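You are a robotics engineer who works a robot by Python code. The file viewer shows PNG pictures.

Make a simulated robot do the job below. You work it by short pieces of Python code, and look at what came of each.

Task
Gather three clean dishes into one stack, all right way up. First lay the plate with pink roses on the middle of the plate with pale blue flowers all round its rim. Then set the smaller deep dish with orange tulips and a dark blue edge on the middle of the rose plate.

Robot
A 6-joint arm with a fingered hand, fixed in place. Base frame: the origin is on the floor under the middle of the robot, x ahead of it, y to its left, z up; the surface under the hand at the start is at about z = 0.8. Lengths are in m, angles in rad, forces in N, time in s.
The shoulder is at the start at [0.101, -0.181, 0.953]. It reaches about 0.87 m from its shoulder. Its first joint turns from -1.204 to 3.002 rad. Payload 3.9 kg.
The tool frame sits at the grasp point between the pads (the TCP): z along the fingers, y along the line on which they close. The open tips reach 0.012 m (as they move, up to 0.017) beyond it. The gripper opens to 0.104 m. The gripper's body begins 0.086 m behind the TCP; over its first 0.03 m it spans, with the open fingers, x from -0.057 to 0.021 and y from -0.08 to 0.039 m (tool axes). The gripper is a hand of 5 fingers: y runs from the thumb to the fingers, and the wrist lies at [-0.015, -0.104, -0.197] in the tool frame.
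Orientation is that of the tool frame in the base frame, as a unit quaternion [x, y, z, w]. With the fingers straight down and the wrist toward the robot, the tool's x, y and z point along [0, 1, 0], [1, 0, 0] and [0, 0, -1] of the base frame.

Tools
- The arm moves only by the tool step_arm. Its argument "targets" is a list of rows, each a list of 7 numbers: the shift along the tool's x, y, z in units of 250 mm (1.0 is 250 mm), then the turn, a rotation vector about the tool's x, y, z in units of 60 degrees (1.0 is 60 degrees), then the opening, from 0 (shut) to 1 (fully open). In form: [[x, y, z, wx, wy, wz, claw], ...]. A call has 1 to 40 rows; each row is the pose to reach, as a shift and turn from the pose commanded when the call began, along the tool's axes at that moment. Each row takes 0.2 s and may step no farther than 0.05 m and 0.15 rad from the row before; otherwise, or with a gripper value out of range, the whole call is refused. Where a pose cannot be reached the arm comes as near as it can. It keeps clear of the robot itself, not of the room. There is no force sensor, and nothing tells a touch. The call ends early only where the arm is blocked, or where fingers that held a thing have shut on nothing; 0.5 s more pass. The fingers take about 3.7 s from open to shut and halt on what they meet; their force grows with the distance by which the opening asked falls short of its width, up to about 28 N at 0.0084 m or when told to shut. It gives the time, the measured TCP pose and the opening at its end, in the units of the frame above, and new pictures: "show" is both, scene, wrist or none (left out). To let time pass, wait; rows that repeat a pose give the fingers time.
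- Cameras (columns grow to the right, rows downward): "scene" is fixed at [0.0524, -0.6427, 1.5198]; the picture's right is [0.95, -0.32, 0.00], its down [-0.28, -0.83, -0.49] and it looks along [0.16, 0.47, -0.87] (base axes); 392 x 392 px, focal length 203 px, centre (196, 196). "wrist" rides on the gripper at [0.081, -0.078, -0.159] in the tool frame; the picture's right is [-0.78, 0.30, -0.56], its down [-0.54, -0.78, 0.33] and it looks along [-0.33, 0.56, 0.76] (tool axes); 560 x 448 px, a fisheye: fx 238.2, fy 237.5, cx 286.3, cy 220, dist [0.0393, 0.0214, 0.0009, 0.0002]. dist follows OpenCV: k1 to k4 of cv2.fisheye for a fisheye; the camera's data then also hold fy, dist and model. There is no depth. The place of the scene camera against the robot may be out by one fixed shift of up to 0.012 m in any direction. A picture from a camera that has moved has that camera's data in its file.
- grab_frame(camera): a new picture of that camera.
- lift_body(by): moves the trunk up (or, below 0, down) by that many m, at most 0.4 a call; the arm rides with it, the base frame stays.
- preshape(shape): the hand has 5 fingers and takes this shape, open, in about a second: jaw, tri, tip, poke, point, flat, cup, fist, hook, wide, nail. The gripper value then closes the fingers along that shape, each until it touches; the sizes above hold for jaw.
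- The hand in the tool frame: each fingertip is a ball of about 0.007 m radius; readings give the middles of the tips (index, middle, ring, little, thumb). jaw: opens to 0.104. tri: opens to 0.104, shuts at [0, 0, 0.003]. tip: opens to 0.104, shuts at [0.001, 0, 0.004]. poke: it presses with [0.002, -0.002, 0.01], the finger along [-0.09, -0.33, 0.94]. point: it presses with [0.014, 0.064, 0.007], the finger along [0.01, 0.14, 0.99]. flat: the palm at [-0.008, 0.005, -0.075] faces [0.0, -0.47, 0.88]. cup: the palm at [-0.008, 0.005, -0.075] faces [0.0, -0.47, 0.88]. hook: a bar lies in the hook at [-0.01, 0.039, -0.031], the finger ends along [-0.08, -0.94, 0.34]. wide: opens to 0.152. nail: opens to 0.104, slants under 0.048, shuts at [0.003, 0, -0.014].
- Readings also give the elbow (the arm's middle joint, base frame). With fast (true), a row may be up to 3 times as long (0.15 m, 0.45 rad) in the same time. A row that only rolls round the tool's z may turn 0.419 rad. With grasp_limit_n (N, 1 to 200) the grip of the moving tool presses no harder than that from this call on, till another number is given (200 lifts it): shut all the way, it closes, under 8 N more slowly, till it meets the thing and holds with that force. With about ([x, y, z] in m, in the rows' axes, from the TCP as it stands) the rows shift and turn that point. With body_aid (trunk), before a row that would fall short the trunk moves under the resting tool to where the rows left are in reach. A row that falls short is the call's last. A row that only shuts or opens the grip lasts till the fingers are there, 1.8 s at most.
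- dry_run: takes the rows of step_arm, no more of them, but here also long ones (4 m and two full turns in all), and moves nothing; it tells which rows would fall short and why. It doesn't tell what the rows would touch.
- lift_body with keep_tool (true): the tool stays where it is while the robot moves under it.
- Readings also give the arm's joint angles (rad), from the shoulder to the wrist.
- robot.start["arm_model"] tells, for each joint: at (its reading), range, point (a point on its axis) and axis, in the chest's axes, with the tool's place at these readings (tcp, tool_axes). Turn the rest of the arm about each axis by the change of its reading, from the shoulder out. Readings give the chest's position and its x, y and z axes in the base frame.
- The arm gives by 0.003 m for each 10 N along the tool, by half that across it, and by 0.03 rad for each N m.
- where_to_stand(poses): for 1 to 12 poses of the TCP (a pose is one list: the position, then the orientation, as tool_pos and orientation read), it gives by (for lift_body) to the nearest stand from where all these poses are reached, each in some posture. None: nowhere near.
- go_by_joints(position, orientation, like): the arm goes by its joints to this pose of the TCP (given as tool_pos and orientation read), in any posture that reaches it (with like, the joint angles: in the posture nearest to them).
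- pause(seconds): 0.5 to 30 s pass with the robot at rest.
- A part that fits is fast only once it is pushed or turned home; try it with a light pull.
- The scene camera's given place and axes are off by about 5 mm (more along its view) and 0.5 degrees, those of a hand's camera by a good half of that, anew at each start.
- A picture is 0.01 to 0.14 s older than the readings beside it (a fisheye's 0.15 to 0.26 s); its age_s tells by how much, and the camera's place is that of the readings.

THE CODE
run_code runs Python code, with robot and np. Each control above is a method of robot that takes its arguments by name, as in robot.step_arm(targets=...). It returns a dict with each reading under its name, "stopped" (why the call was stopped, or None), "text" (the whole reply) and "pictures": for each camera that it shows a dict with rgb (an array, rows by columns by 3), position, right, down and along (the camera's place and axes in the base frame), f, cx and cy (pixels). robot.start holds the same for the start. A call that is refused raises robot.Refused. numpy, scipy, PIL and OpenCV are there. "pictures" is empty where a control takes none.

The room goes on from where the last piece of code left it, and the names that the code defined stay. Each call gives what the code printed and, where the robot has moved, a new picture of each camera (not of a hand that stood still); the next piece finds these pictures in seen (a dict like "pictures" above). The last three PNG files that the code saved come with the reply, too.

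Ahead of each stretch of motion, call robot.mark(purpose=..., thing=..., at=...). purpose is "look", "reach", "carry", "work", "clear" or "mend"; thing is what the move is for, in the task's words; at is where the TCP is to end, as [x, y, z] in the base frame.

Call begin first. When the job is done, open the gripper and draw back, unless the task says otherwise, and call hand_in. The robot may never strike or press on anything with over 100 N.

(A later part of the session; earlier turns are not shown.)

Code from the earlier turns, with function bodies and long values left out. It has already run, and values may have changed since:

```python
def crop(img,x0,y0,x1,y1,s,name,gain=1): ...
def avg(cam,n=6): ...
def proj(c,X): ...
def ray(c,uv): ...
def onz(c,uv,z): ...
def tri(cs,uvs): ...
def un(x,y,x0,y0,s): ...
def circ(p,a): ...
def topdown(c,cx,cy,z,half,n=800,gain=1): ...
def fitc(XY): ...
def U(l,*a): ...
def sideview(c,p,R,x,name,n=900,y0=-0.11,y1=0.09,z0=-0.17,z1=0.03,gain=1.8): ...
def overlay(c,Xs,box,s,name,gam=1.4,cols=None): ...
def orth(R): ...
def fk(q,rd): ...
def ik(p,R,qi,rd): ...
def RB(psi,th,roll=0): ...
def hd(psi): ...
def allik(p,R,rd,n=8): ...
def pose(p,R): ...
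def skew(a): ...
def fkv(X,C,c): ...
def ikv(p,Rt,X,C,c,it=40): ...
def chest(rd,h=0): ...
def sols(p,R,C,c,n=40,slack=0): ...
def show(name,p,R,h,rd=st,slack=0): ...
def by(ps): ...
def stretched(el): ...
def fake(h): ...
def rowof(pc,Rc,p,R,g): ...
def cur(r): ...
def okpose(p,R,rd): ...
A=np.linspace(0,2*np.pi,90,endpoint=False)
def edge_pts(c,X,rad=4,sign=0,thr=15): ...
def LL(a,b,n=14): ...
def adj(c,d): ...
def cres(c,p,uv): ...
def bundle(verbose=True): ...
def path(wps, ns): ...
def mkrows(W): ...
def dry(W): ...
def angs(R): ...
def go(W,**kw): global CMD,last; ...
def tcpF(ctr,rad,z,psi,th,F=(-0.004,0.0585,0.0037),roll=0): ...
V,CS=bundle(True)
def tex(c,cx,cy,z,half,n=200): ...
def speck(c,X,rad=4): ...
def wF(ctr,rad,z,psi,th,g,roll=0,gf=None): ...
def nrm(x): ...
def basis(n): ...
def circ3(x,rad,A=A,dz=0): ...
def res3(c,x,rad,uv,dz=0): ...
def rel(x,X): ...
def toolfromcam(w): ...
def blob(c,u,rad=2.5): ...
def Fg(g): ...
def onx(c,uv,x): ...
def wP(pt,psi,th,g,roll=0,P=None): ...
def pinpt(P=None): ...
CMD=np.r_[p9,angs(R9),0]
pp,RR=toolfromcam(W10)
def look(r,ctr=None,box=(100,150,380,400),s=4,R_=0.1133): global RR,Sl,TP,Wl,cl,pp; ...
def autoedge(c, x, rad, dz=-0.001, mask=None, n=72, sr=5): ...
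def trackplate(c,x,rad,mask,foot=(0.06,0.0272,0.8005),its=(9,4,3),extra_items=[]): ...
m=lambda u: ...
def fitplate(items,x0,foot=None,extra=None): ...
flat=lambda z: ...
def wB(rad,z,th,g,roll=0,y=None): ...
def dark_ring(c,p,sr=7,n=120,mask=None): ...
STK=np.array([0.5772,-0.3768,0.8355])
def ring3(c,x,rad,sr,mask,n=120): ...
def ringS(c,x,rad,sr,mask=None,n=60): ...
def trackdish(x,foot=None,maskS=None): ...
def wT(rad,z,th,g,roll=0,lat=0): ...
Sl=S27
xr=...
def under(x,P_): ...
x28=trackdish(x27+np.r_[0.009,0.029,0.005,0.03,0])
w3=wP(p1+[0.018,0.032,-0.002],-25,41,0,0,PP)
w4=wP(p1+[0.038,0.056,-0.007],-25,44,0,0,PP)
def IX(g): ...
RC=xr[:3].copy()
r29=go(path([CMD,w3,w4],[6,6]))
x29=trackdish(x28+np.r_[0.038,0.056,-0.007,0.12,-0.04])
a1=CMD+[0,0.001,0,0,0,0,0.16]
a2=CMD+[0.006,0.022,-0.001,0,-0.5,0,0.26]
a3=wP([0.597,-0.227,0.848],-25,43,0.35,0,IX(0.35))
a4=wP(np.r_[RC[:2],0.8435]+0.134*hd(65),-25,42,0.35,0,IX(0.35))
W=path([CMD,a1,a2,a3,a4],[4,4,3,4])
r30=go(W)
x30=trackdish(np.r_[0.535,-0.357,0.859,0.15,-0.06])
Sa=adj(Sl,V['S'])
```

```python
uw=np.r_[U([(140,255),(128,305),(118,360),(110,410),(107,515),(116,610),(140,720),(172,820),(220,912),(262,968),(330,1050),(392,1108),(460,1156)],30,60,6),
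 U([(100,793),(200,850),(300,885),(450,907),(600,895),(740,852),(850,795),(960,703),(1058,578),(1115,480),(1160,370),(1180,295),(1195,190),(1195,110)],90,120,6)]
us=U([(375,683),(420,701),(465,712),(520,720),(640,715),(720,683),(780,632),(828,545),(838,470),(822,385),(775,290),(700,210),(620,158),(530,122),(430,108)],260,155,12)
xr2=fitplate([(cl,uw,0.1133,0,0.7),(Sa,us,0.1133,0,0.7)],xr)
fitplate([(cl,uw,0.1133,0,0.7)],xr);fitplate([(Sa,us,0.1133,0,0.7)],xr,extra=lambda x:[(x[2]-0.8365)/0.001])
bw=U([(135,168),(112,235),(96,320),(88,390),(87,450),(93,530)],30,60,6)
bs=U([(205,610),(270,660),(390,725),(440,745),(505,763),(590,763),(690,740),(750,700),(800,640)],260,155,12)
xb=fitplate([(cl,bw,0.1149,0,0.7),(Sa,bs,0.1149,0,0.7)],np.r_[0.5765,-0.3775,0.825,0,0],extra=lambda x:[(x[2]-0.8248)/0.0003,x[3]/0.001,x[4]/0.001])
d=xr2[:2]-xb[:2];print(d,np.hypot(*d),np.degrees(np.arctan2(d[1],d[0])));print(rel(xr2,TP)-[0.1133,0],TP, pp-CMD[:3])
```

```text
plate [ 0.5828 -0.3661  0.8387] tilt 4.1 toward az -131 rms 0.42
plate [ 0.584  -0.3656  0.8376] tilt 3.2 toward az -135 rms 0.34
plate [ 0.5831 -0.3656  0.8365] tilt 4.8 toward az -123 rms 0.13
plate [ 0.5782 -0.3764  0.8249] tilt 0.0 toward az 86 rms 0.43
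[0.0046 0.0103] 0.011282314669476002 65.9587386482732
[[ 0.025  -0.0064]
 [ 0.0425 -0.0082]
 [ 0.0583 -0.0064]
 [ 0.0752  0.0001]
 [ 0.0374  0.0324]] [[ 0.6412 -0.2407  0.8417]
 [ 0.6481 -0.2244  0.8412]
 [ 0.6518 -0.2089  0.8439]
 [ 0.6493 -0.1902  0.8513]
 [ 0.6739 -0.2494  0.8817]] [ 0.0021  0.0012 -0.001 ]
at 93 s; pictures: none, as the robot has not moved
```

```python
C0=np.array([0.5775,-0.377,0])
b1=wP(np.r_[xr2[:2],0.8435]+0.1225*hd(57),-31,38,0.35,0,IX(0.35))
b2=wP(C0+[0,0,0.8365]+0.1203*hd(57),-31,38,0.35,0,IX(0.35))
W=path([CMD,b1,b2],[4,5]);dry(W)
assert 'every row' in robot.dry_run(targets=mkrows(W))['text']
robot.mark(purpose="mend",thing="plate with pink roses",at=b2[:3].tolist())
r31=go(W)
look(r31)
x31=trackdish(x30+np.r_[-0.006,-0.011,0.001,0.03,0.04])
Sa=adj(Sl,V['S'])
overlay(cl,[circ3(x31,0.0997),circ(np.r_[STK,0.1133],A),TP],(40,0,380,300),4,'a.png',1.0)
overlay(Sa,[circ(np.r_[STK,0.1133],A),circ(V['blue'],A),TP],(260,155,340,230),12,'c.png',1.1)
```

```text
would fall short: row 3, 4, 5, 6, 7 (row 3: the arm is stretched; short by 0.009 m and 0.035 rad; the last pose is in reach with the trunk moved by -0.1 m; with body_aid the robot looks for a place from which the rows are in reach)
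fingertips at the last pose, as now bent (base frame): [[0.644, -0.276, 0.837], [0.652, -0.261, 0.836], [0.658, -0.246, 0.838], [0.656, -0.228, 0.844], [0.673, -0.287, 0.878]]
Traceback (most recent call last):
  File "code79", line 6, in <module>
    assert 'every row' in robot.dry_run(targets=mkrows(W))['text']
           ^^^^^^^^^^^^^^^^^^^^^^^^^^^^^^^^^^^^^^^^^^^^^^^^^^^^^^^
AssertionError
at 93 s; pictures: scene, wrist
```

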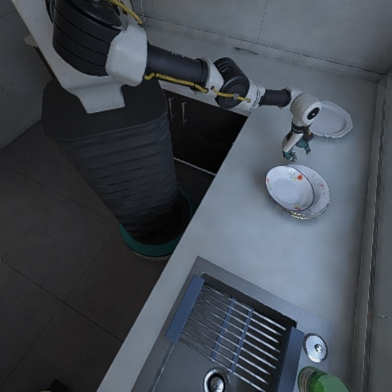

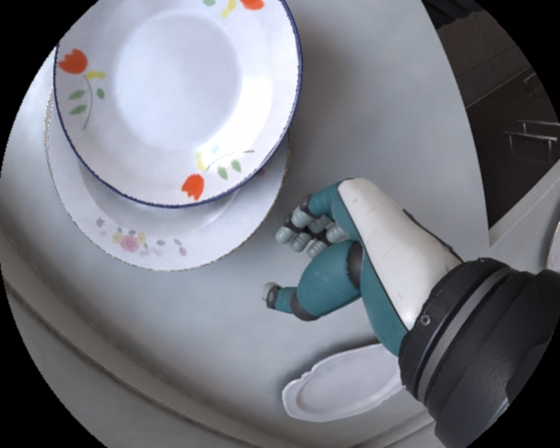

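```python
for psi,th,az in [(-25,42,62),(-25,38,60),(-28,36,60),(-28,40,62),(-31,33,58),(-25,42,64)]:
    b1=wP(np.r_[xr2[:2],0.8435]+0.1225*hd(az),psi,th,0.35,0,IX(0.35))
    b2=wP(C0+[0,0,0.8365]+0.1203*hd(az),psi,th,0.35,0,IX(0.35))
    W=path([CMD,b1,b2],[4,5]);print(psi,th,az,robot.dry_run(targets=mkrows(W))['text'].split('\n')[0])
```

```text
-25 42 62 every row is in reach
-25 38 60 every row is in reach
-28 36 60 every row is in reach
-28 40 62 every row is in reach
-31 33 58 every row is in reach
-25 42 64 every row is in reach
at 93 s; pictures: scene, wrist
```

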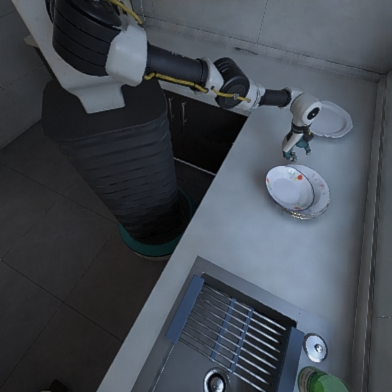

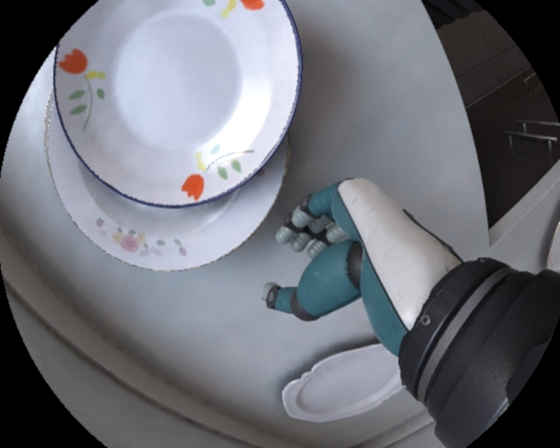

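```python
psi,th,az=-25.5,39,61
b1=wP(np.r_[xr2[:2],0.844]+0.1225*hd(az),psi,th,0.35,0,IX(0.35))
b2=wP(C0+[0,0,0.837]+0.1203*hd(az),psi,th,0.35,0,IX(0.35))
W=path([CMD,b1,b2],[3,5])
assert 'every row' in robot.dry_run(targets=mkrows(W))['text']
robot.mark(purpose="mend",thing="plate with pink roses",at=b2[:3].tolist())
r31=go(W)
look(r31)
x31=trackdish(x30+np.r_[-0.006,-0.011,0.001,0.03,0.04])
Sa=adj(Sl,V['S'])
overlay(cl,[circ3(x31,0.0997),circ(np.r_[STK,0.1133],A),TP],(40,0,380,300),4,'a.png',1.0)
overlay(Sa,[circ(np.r_[STK,0.1133],A),circ(V['blue'],A),TP],(260,155,340,230),12,'c.png',1.1)
```

```text
t: 94.5
tool_pos: [0.6503, -0.2712, 0.8603]
orientation: [-0.48, 0.763, -0.365, 0.232]
width: 0.036
shape: jaw
fingertips: [[0.0059, 0.0237, 0.004], [-0.0111, 0.0262, 0.0046], [-0.0267, 0.0263, 0.0004], [-0.0427, 0.0276, -0.0121], [0.0005, -0.0267, 0.0028]]
joint angles: [0.873, -0.038, 0.0, 0.478, -0.15, -1.131, -2.62]
elbow: [0.2836, -0.1676, 1.1566]
joints allow a turn about the tool's z of: [2.443, -0.175]
trunk travel left (down, up): [-0.447, 0.011]
chest position: [-0.0276, -0.0023, 1.3439]
chest axes: [[1.0, 0.0002, -0.0024], [-0.0001, 1.0, 0.0015], [0.0024, -0.0015, 1.0]]
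stopped None meas-cmd [-0.      0.0009  0.0014] [-25.55  38.74   0.21]
tips [[ 0.6372 -0.2714  0.8393]
 [ 0.6436 -0.2556  0.837 ]
 [ 0.6473 -0.2401  0.8396]
 [ 0.6446 -0.2211  0.8465]
 [ 0.6671 -0.2799  0.8794]]
84 46 plate [ 0.5287 -0.366   0.8558] tilt 10.5 toward az -2 rms 0.61
[[0.0457 0.0015]
 [0.0613 0.0003]
 [0.0745 0.0034]
 [0.0863 0.0096]
 [0.0585 0.0463]]
at 95 s; pictures: scene, wrist, b.png, a.png, c.png
```

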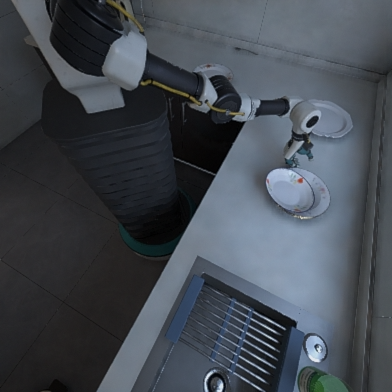

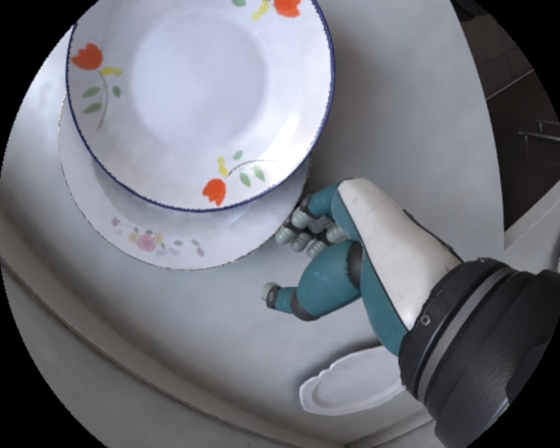

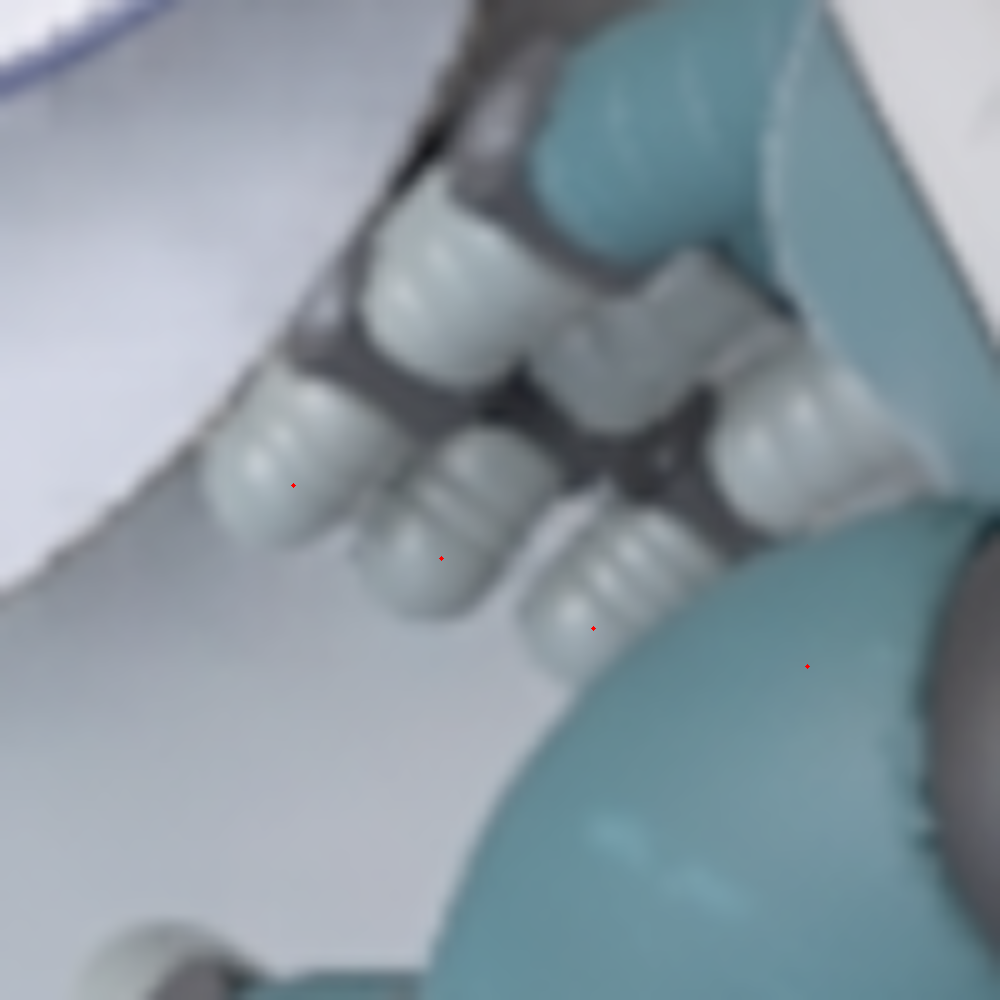

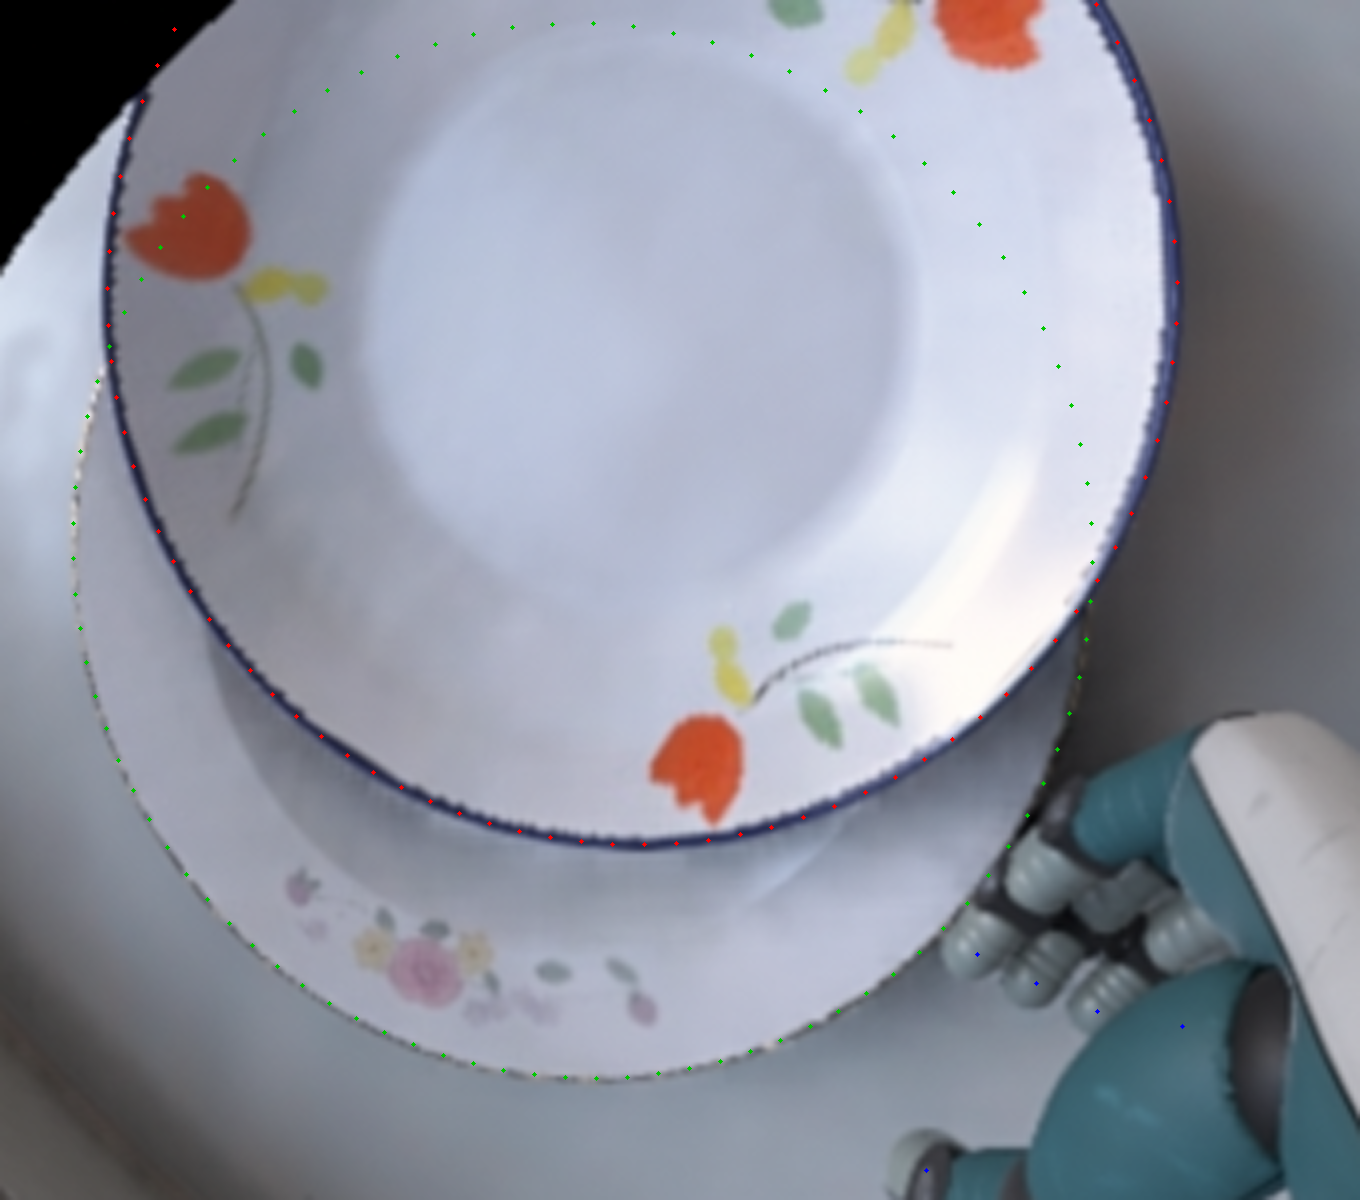

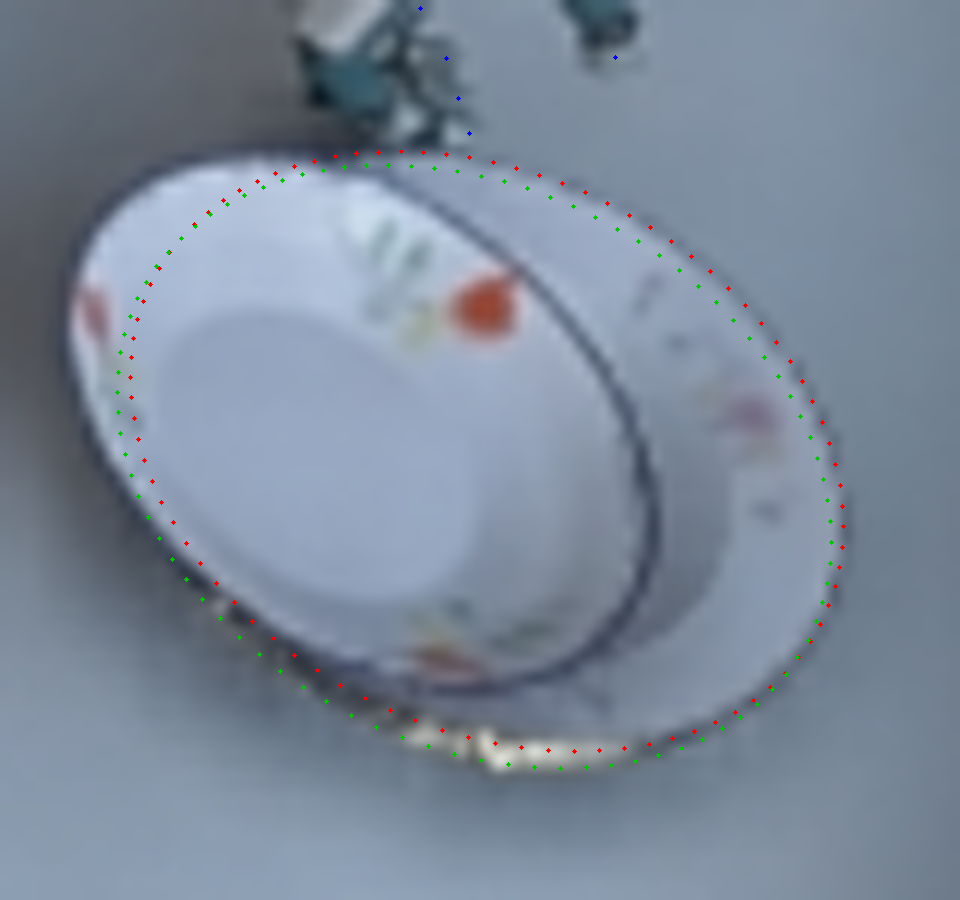

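```python
DC=x31[:3].copy()
c1=wP([0.632,-0.255,0.842],-25,38,0.37,0,IX(0.37))
c2=wP(np.r_[DC[:2],0.862]+0.135*hd(85),-21,34,0.42,0,IX(0.42))
c3=wP(np.r_[DC[:2],0.873]+0.135*hd(130),-16,30,0.48,0,IX(0.48))
c4=wF(DC,0.117,0.8725,-12,27,0.5)
W=path([CMD,c1,c2,c3,c4],[2,4,4,5]);print(W);dry(W)
for w in W:
    T=np.array([IX(w[6]),(-0.011,0.0075+0.051*w[6],0.004),(0.017,0.04,-0.03),(0.017,0.03,-0.06),(0,-0.008-0.052*w[6],0.003)])@RB(*w[3:6]).T+w[:3]
    print((rel(x31,T)[:,0]-0.1005).round(3),(np.hypot(*(T[:,:2]-STK[:2]).T)-0.115).round(3))
```

```text
[[  0.6493  -0.2655   0.861  -25.3438  38.6607   0.       0.3573]
 [  0.6467  -0.2553   0.8649 -25.      38.       0.       0.37  ]
 [  0.6352  -0.2474   0.8698 -24.3724  37.2009   0.       0.3814]
 [  0.6112  -0.2394   0.8761 -23.3681  36.1786   0.       0.3937]
 [  0.5821  -0.2332   0.8826 -22.1797  35.067    0.       0.4066]
 [  0.555   -0.2307   0.8879 -21.      34.       0.       0.42  ]
 [  0.528   -0.2334   0.8926 -19.7782  32.9544   0.       0.4358]
 [  0.4987  -0.2404   0.8972 -18.4362  31.8785   0.       0.4536]
 [  0.4727  -0.25     0.9008 -17.1262  30.8633   0.       0.4696]
 [  0.456   -0.2604   0.9024 -16.      30.       0.       0.48  ]
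 [  0.4462  -0.2761   0.9028 -14.9545  29.2035   0.       0.4862]
 [  0.4377  -0.2987   0.9032 -13.8838  28.399    0.       0.4917]
 [  0.4309  -0.3221   0.9034 -12.9359  27.6926   0.       0.4961]
 [  0.4264  -0.3406   0.9035 -12.2586  27.1909   0.       0.499 ]
 [  0.4248  -0.348    0.9036 -12.      27.       0.       0.5   ]]
would fall short: row 9, 10, 11, 12, 13, 14, 15 (row 9: the arm would meet the robot's body; short by 0.007 m and 0.0 rad; another posture of the arm reaches the last pose; with body_aid the robot looks for a place from which the rows are in reach)
fingertips at the last pose, as now bent (base frame): [[0.417, -0.353, 0.88], [0.419, -0.336, 0.878], [0.419, -0.319, 0.88], [0.411, -0.302, 0.884], [0.439, -0.351, 0.925]]
[0.047 0.063 0.026 0.023 0.06 ] [0.011 0.028 0.004 0.009 0.021]
[0.052 0.068 0.033 0.031 0.064] [0.019 0.036 0.013 0.019 0.028]
[0.05  0.066 0.034 0.034 0.06 ] [0.022 0.038 0.019 0.026 0.028]
[0.043 0.06  0.033 0.037 0.05 ] [0.024 0.04  0.027 0.037 0.025]
[0.037 0.054 0.035 0.043 0.04 ] [0.028 0.044 0.038 0.05  0.023]
[0.034 0.051 0.038 0.051 0.033] [0.035 0.049 0.049 0.064 0.024]
[0.032 0.047 0.042 0.058 0.026] [0.041 0.053 0.059 0.076 0.025]
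[0.032 0.045 0.049 0.068 0.022] [0.049 0.059 0.071 0.089 0.029]
[0.035 0.046 0.056 0.078 0.021] [0.057 0.066 0.083 0.102 0.034]
[0.036 0.045 0.06  0.083 0.02 ] [0.062 0.069 0.089 0.109 0.036]
[0.031 0.039 0.058 0.082 0.014] [0.06  0.066 0.089 0.109 0.033]
[0.023 0.029 0.054 0.079 0.006] [0.056 0.06  0.086 0.108 0.027]
[0.019 0.022 0.052 0.078 0.   ] [0.053 0.054 0.085 0.107 0.023]
[ 0.018  0.018  0.053  0.078 -0.001] [0.052 0.052 0.085 0.108 0.022]
[ 0.018  0.018  0.053  0.079 -0.001] [0.052 0.052 0.086 0.108 0.022]
at 95 s; pictures: scene, wrist
```

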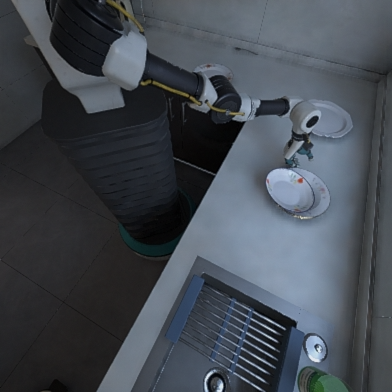

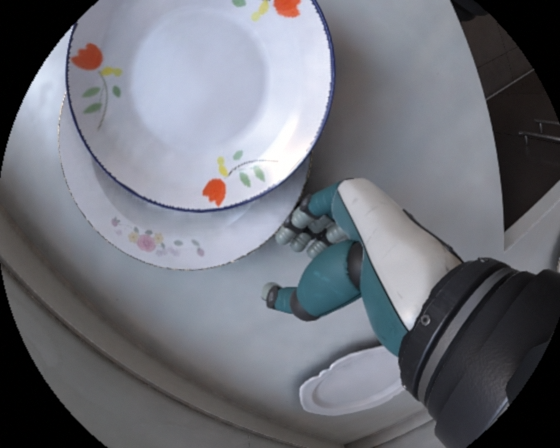

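```python
def okW(W): return robot.dry_run(targets=mkrows(W))['text'].split('\n')[0][:110]
for p2,p3,p4,t3,t4 in [(-15,-5,-5,30,27),(-12,0,-5,32,28),(-12,0,0,32,28),(-15,-5,-8,36,30),(-10,5,0,32,28),(-12,-2,-8,26,24)]:
    c2=wP(np.r_[DC[:2],0.862]+0.128*hd(85),p2,34,0.42,0,IX(0.42))
    c3=wP(np.r_[DC[:2],0.873]+0.126*hd(130),p3,t3,0.48,0,IX(0.48))
    c4=wP(np.r_[DC[:2],0.8725]+0.115*hd(168),p4,t4,0.5,0,Fg(0.5))
    W=path([CMD,c1,c2,c3,c4],[2,4,4,5]);print(p2,p3,p4,t3,t4,okW(W))
```

```text
-15 -5 -5 30 27 would fall short: row 9, 10, 11 (row 9: joint 6 at its end (1 is at the shoulder); short by 0.018 m and 0.052 
-12 0 -5 32 28 would fall short: row 8, 9, 10, 11, 12 (row 8: joint 6 at its end (1 is at the shoulder); short by 0.019 m and
-12 0 0 32 28 would fall short: row 8, 9, 10, 11, 12, 13 (row 8: joint 6 at its end (1 is at the shoulder); short by 0.02 m 
-15 -5 -8 36 30 would fall short: row 9, 10, 11 (row 9: joint 6 at its end (1 is at the shoulder); short by 0.009 m and 0.035 
-10 5 0 32 28 would fall short: row 8, 9, 10, 11, 12, 13 (row 8: joint 6 at its end (1 is at the shoulder); short by 0.03 m 
-12 -2 -8 26 24 would fall short: row 8, 9, 10, 11 (row 8: joint 6 at its end (1 is at the shoulder); short by 0.011 m and 0.0
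at 95 s; pictures: scene, wrist
```

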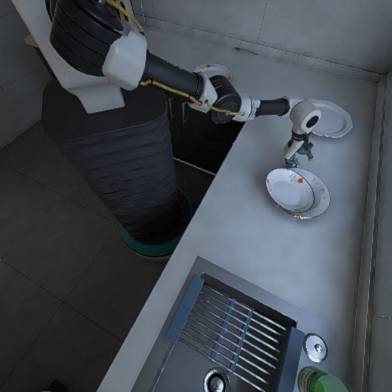

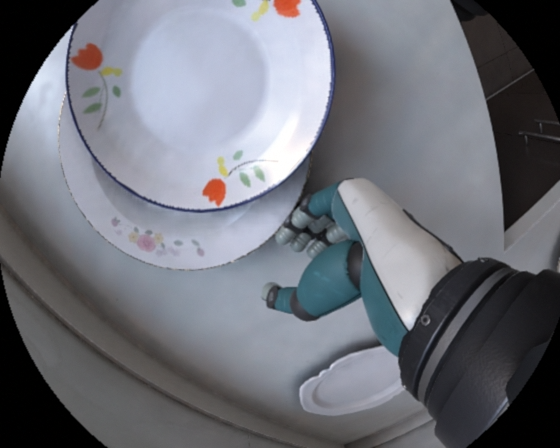

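```python
def clr(W,x):
    rim=circ3(x,0.1005,np.linspace(0,2*np.pi,180));rim2=circ(np.r_[STK,0.1133],np.linspace(0,2*np.pi,180));o=[]
    for w in W:
        g=w[6];T=np.array([IX(g),(-0.011,0.0075+0.051*g,0.004),(-0.027,0.008+0.051*g,0),(0.010,0.03+0.03*g,-0.015),(0.012,0.036+0.02*g,-0.035),(-0.01,0.036+0.02*g,-0.035),(0.014,0.03,-0.06),(0,-0.008-0.052*g,0.003)])@RB(*w[3:6]).T+w[:3]
        o.append([np.linalg.norm(T[:,None]-r_[None],axis=2).min()-0.008 for r_ in (rim,rim2)])
    return np.array(o).T.round(3)
for p2,p3,p4,t4 in [(-20,-12,-8,28),(-18,-9,-6,28),(-20,-12,-12,28)]:
    c1=wP([0.632,-0.259,0.850],-25,38,0.37,0,IX(0.37))
    c2=wP([0.585,-0.268,0.895],p2,35,0.42,0,IX(0.42))
    c3=wP([0.46,-0.335,0.908],p3,31,0.48,0,IX(0.48))
    c35=wP([0.420,-0.349,0.895],p4,29,0.5,0,IX(0.5))
    c4=wP(np.r_[DC[:2],0.8725]+0.116*hd(168),p4,t4,0.5,0,Fg(0.5))
    W=path([CMD,c1,c2,c3,c35,c4],[2,3,4,2,3]);print(p2,p3,p4,t4,okW(W));print(clr(W,x31))
```

```text
-20 -12 -8 28 every row is in reach
[[0.023 0.029 0.029 0.031 0.036 0.037 0.04  0.033 0.026 0.021 0.016 0.011 0.009 0.009]
 [0.003 0.013 0.023 0.039 0.051 0.056 0.061 0.064 0.065 0.067 0.067 0.063 0.058 0.056]]
-18 -9 -6 28 every row is in reach
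[[0.023 0.029 0.029 0.031 0.036 0.037 0.04  0.033 0.026 0.021 0.016 0.011 0.008 0.009]
 [0.003 0.013 0.023 0.039 0.051 0.056 0.061 0.064 0.065 0.067 0.067 0.063 0.058 0.056]]
-20 -12 -12 28 every row is in reach
[[0.023 0.029 0.029 0.031 0.036 0.037 0.04  0.033 0.026 0.021 0.016 0.011 0.009 0.009]
 [0.003 0.013 0.023 0.039 0.051 0.056 0.061 0.064 0.065 0.067 0.067 0.063 0.058 0.056]]
at 95 s; pictures: scene, wrist
```

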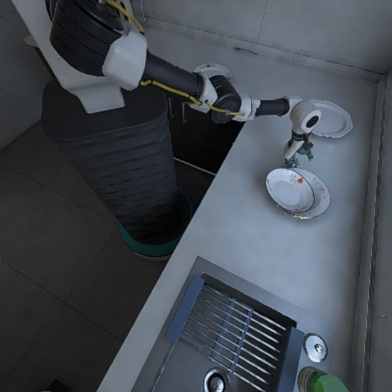

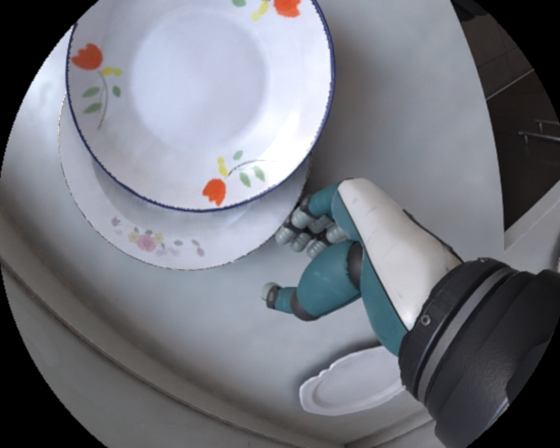

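```python
c1=wP([0.634,-0.258,0.848],-25,38,0.37,0,IX(0.37))
c2=wP([0.585,-0.268,0.895],-20,35,0.42,0,IX(0.42))
c3=wP([0.46,-0.335,0.912],-12,31,0.48,0,IX(0.48))
c35=wP([0.414,-0.349,0.897],-10,29,0.5,0,IX(0.5))
c4=wP(np.r_[DC[:2],0.8725]+0.119*hd(168),-10,28,0.5,0,Fg(0.5))
W=path([CMD,c1,c2,c3,c35,c4],[2,3,4,3,3]);t=okW(W);print(t);print(clr(W,x31));assert 'every row' in t
robot.mark(purpose="mend",thing="smaller deep dish with orange tulips",at=c4[:3].tolist())
r32=go(W)
look(r32)
x32=trackdish(x31)
Sa=adj(Sl,V['S'])
overlay(cl,[circ3(x32,0.0997),circ(np.r_[STK,0.1133],A),TP],(130,160,370,400),5,'a.png',1.2)
overlay(Sa,[circ(np.r_[STK,0.1133],A),circ(V['blue'],A),TP],(250,150,340,230),11,'c.png',1.1)
```

```text
every row is in reach
[[0.024 0.03  0.03  0.031 0.036 0.038 0.042 0.036 0.03  0.028 0.023 0.021 0.016 0.012 0.012]
 [0.003 0.012 0.021 0.038 0.051 0.058 0.063 0.067 0.069 0.071 0.073 0.073 0.067 0.061 0.059]]
t: 98.4
tool_pos: [0.4232, -0.3479, 0.9018]
orientation: [-0.553, 0.655, -0.396, 0.33]
width: 0.0507
shape: jaw
fingertips: [[0.0055, 0.0325, 0.0035], [-0.011, 0.0334, 0.004], [-0.027, 0.0337, -0.0003], [-0.0427, 0.0352, -0.0123], [-0.0001, -0.0333, 0.0028]]
joint angles: [-0.122, 0.283, 0.0, 1.995, 0.162, -1.438, -2.861]
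elbow: [0.0026, -0.2745, 1.0246]
joints allow a turn about the tool's z of: [1.571, -0.175]
trunk travel left (down, up): [-0.447, 0.011]
chest position: [-0.0302, -0.0031, 1.342]
chest axes: [[1.0, 0.0, -0.0005], [0.0, 1.0, 0.0027], [0.0005, -0.0027, 1.0]]
stopped None meas-cmd [-0.0004 -0.0005 -0.0016] [-9.85 27.96 -0.33]
tips [[ 0.4103 -0.3514  0.8715]
 [ 0.4131 -0.3352  0.8704]
 [ 0.412  -0.3187  0.872 ]
 [ 0.4035 -0.3013  0.8762]
 [ 0.4411 -0.3507  0.9299]]
51 45 plate [ 0.5283 -0.3665  0.8596] tilt 12.1 toward az -9 rms 0.70
[[ 0.0179 -0.0121]
 [ 0.0181 -0.0132]
 [ 0.0248 -0.0123]
 [ 0.0404 -0.0105]
 [ 0.0004  0.0513]]
at 98 s; pictures: scene, wrist, b.png, a.png, c.png
```

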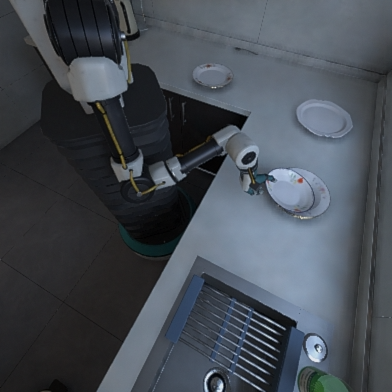

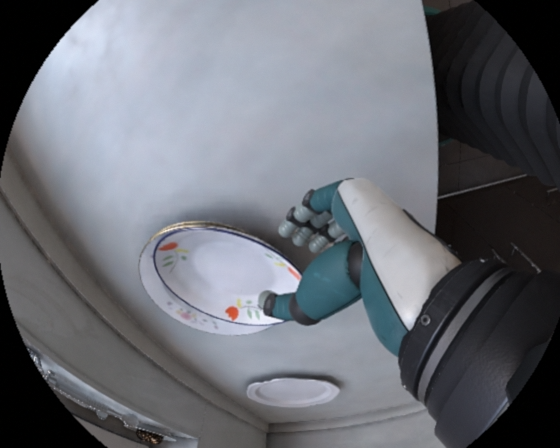

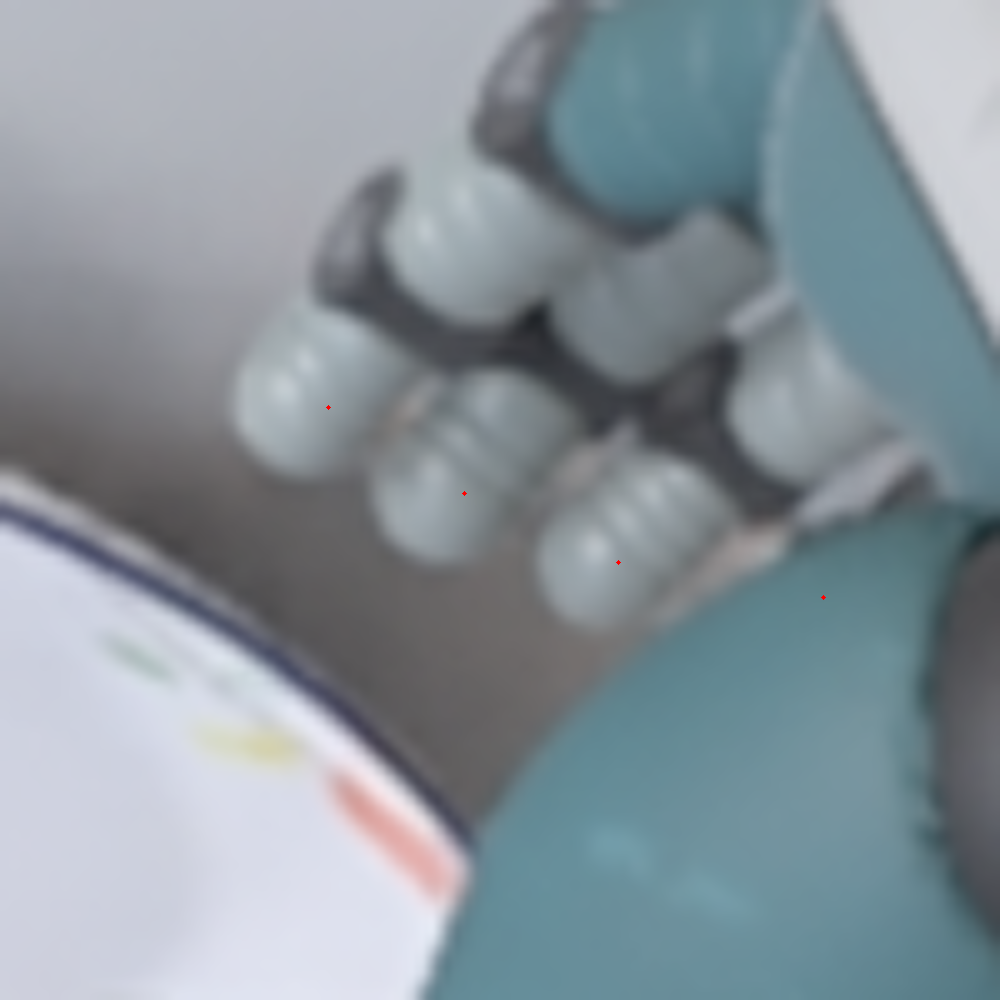

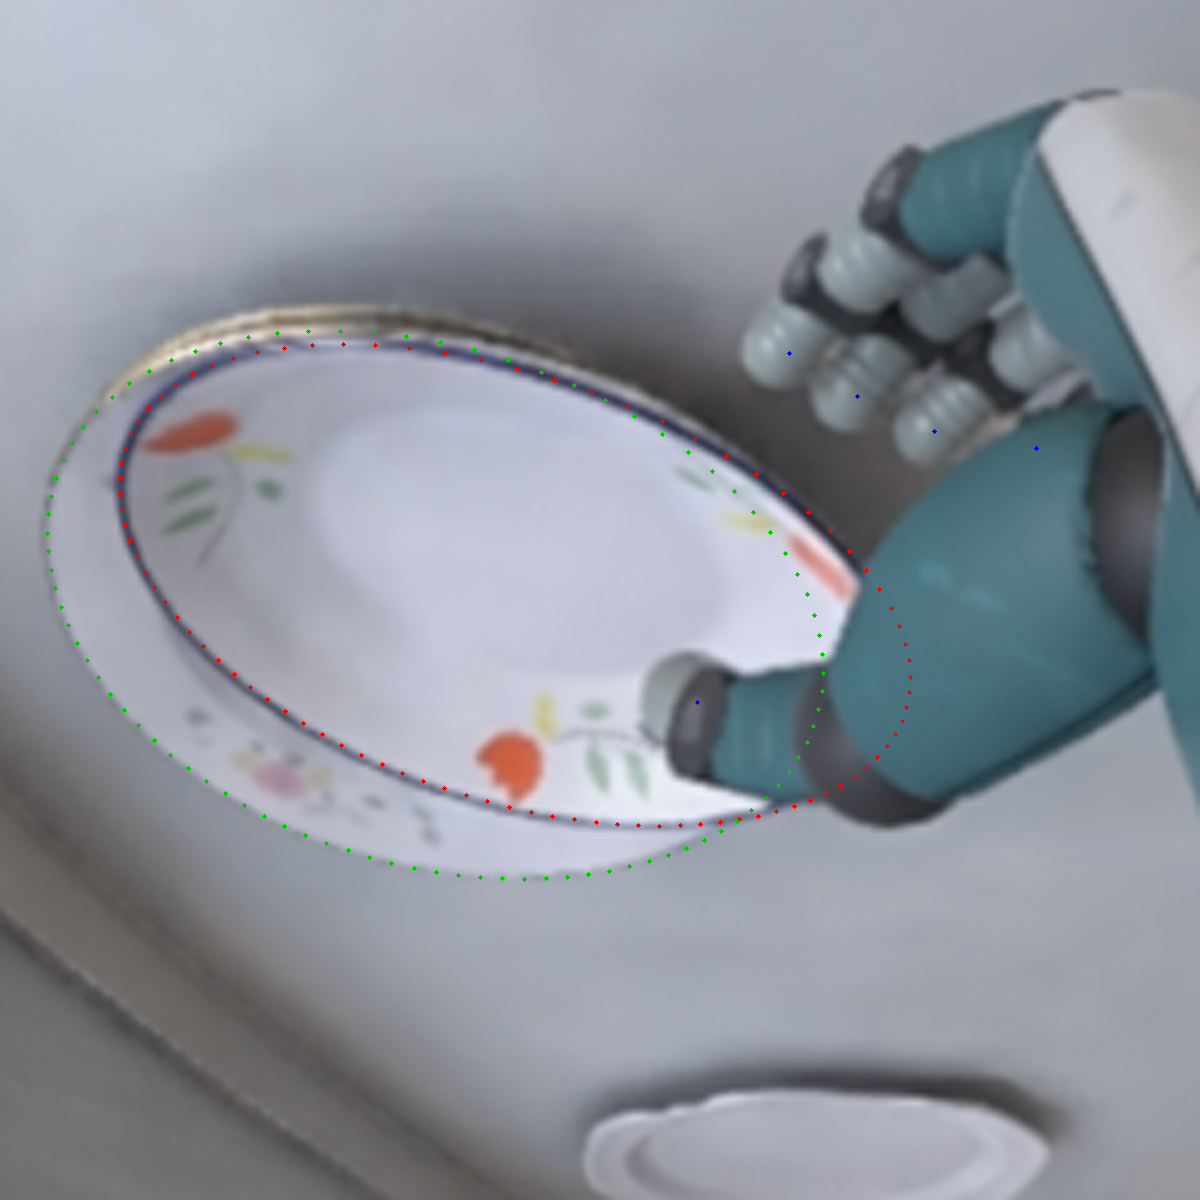

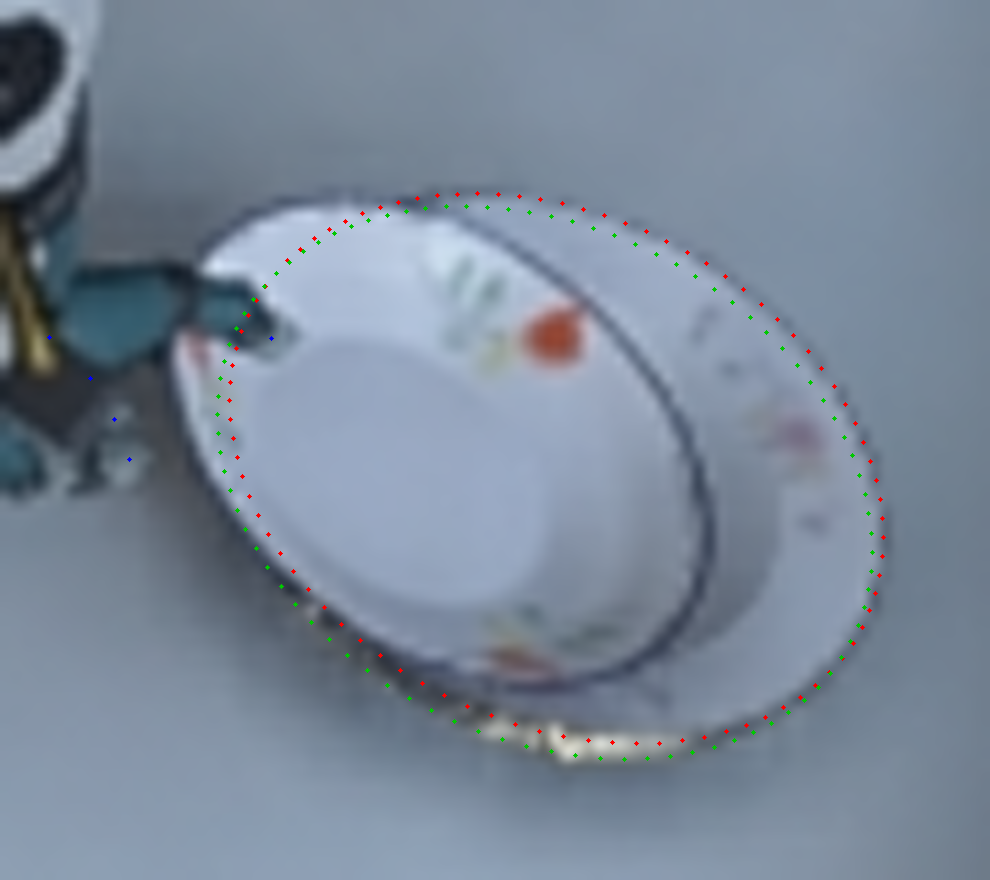

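```python
CT=np.array([0.5778,-0.3768,0])
def wD(s,z,th=28): return wP(CT+[0,0,z]+(0.1075+s)*hd(168),-11,th,0.5,0,(-0.003,0.033,0.0037))
d1=wD(0.050,0.876);d2=wD(0.025,0.866);d3=wD(0.008,0.8545);d4=wD(0.0,0.851)
W=path([CMD,d1,d2,d3,d4],[3,5,4,3]);t=okW(W);print(t);assert 'every row' in t
robot.mark(purpose="mend",thing="smaller deep dish with orange tulips",at=d4[:3].tolist())
r33=go(W)
look(r33)
x33=trackdish(np.r_[0.576,-0.3765,0.850,0.02,0])
Sa=adj(Sl,V['S'])
overlay(cl,[circ3(x33,0.0997),circ(np.r_[STK,0.1133],A),TP],(120,160,360,380),5,'a.png',1.2)
overlay(Sa,[circ(np.r_[STK,0.1133],A),circ(V['blue'],A),circ(np.r_[STK[:2],0.849,0.1005],A)],(250,150,340,230),11,'c.png',1.1)
```

```text
every row is in reach
t: 101.8
tool_pos: [0.4847, -0.3588, 0.8814]
orientation: [-0.549, 0.659, -0.395, 0.327]
width: 0.0509
shape: jaw
fingertips: [[0.0056, 0.0334, 0.0038], [-0.011, 0.0334, 0.004], [-0.027, 0.0337, -0.0003], [-0.0427, 0.0352, -0.0123], [-0.0001, -0.0333, 0.0028]]
joint angles: [0.068, 0.243, 0.0, 1.726, 0.148, -1.367, -2.92]
elbow: [0.0589, -0.2593, 1.024]
joints allow a turn about the tool's z of: [2.269, 0.0]
trunk travel left (down, up): [-0.447, 0.011]
chest position: [-0.0298, -0.003, 1.342]
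chest axes: [[1.0, 0.0, -0.0007], [0.0, 1.0, 0.0026], [0.0007, -0.0026, 1.0]]
stopped None meas-cmd [ 0.0006  0.0009 -0.0005] [-10.5   28.25  -0.16]
tips [[ 0.4714 -0.3621  0.8502]
 [ 0.4746 -0.3458  0.8501]
 [ 0.4737 -0.3294  0.8518]
 [ 0.4654 -0.3119  0.8561]
 [ 0.5027 -0.3619  0.9094]]
65 43 plate [ 0.5784 -0.3757  0.8498] tilt 0.5 toward az 30 rms 0.75
[[ 0.0064  0.0005]
 [ 0.0067  0.0004]
 [ 0.0133  0.0022]
 [ 0.0286  0.0065]
 [-0.024   0.0599]]
at 102 s; pictures: scene, wrist, b.png, a.png, c.png
```

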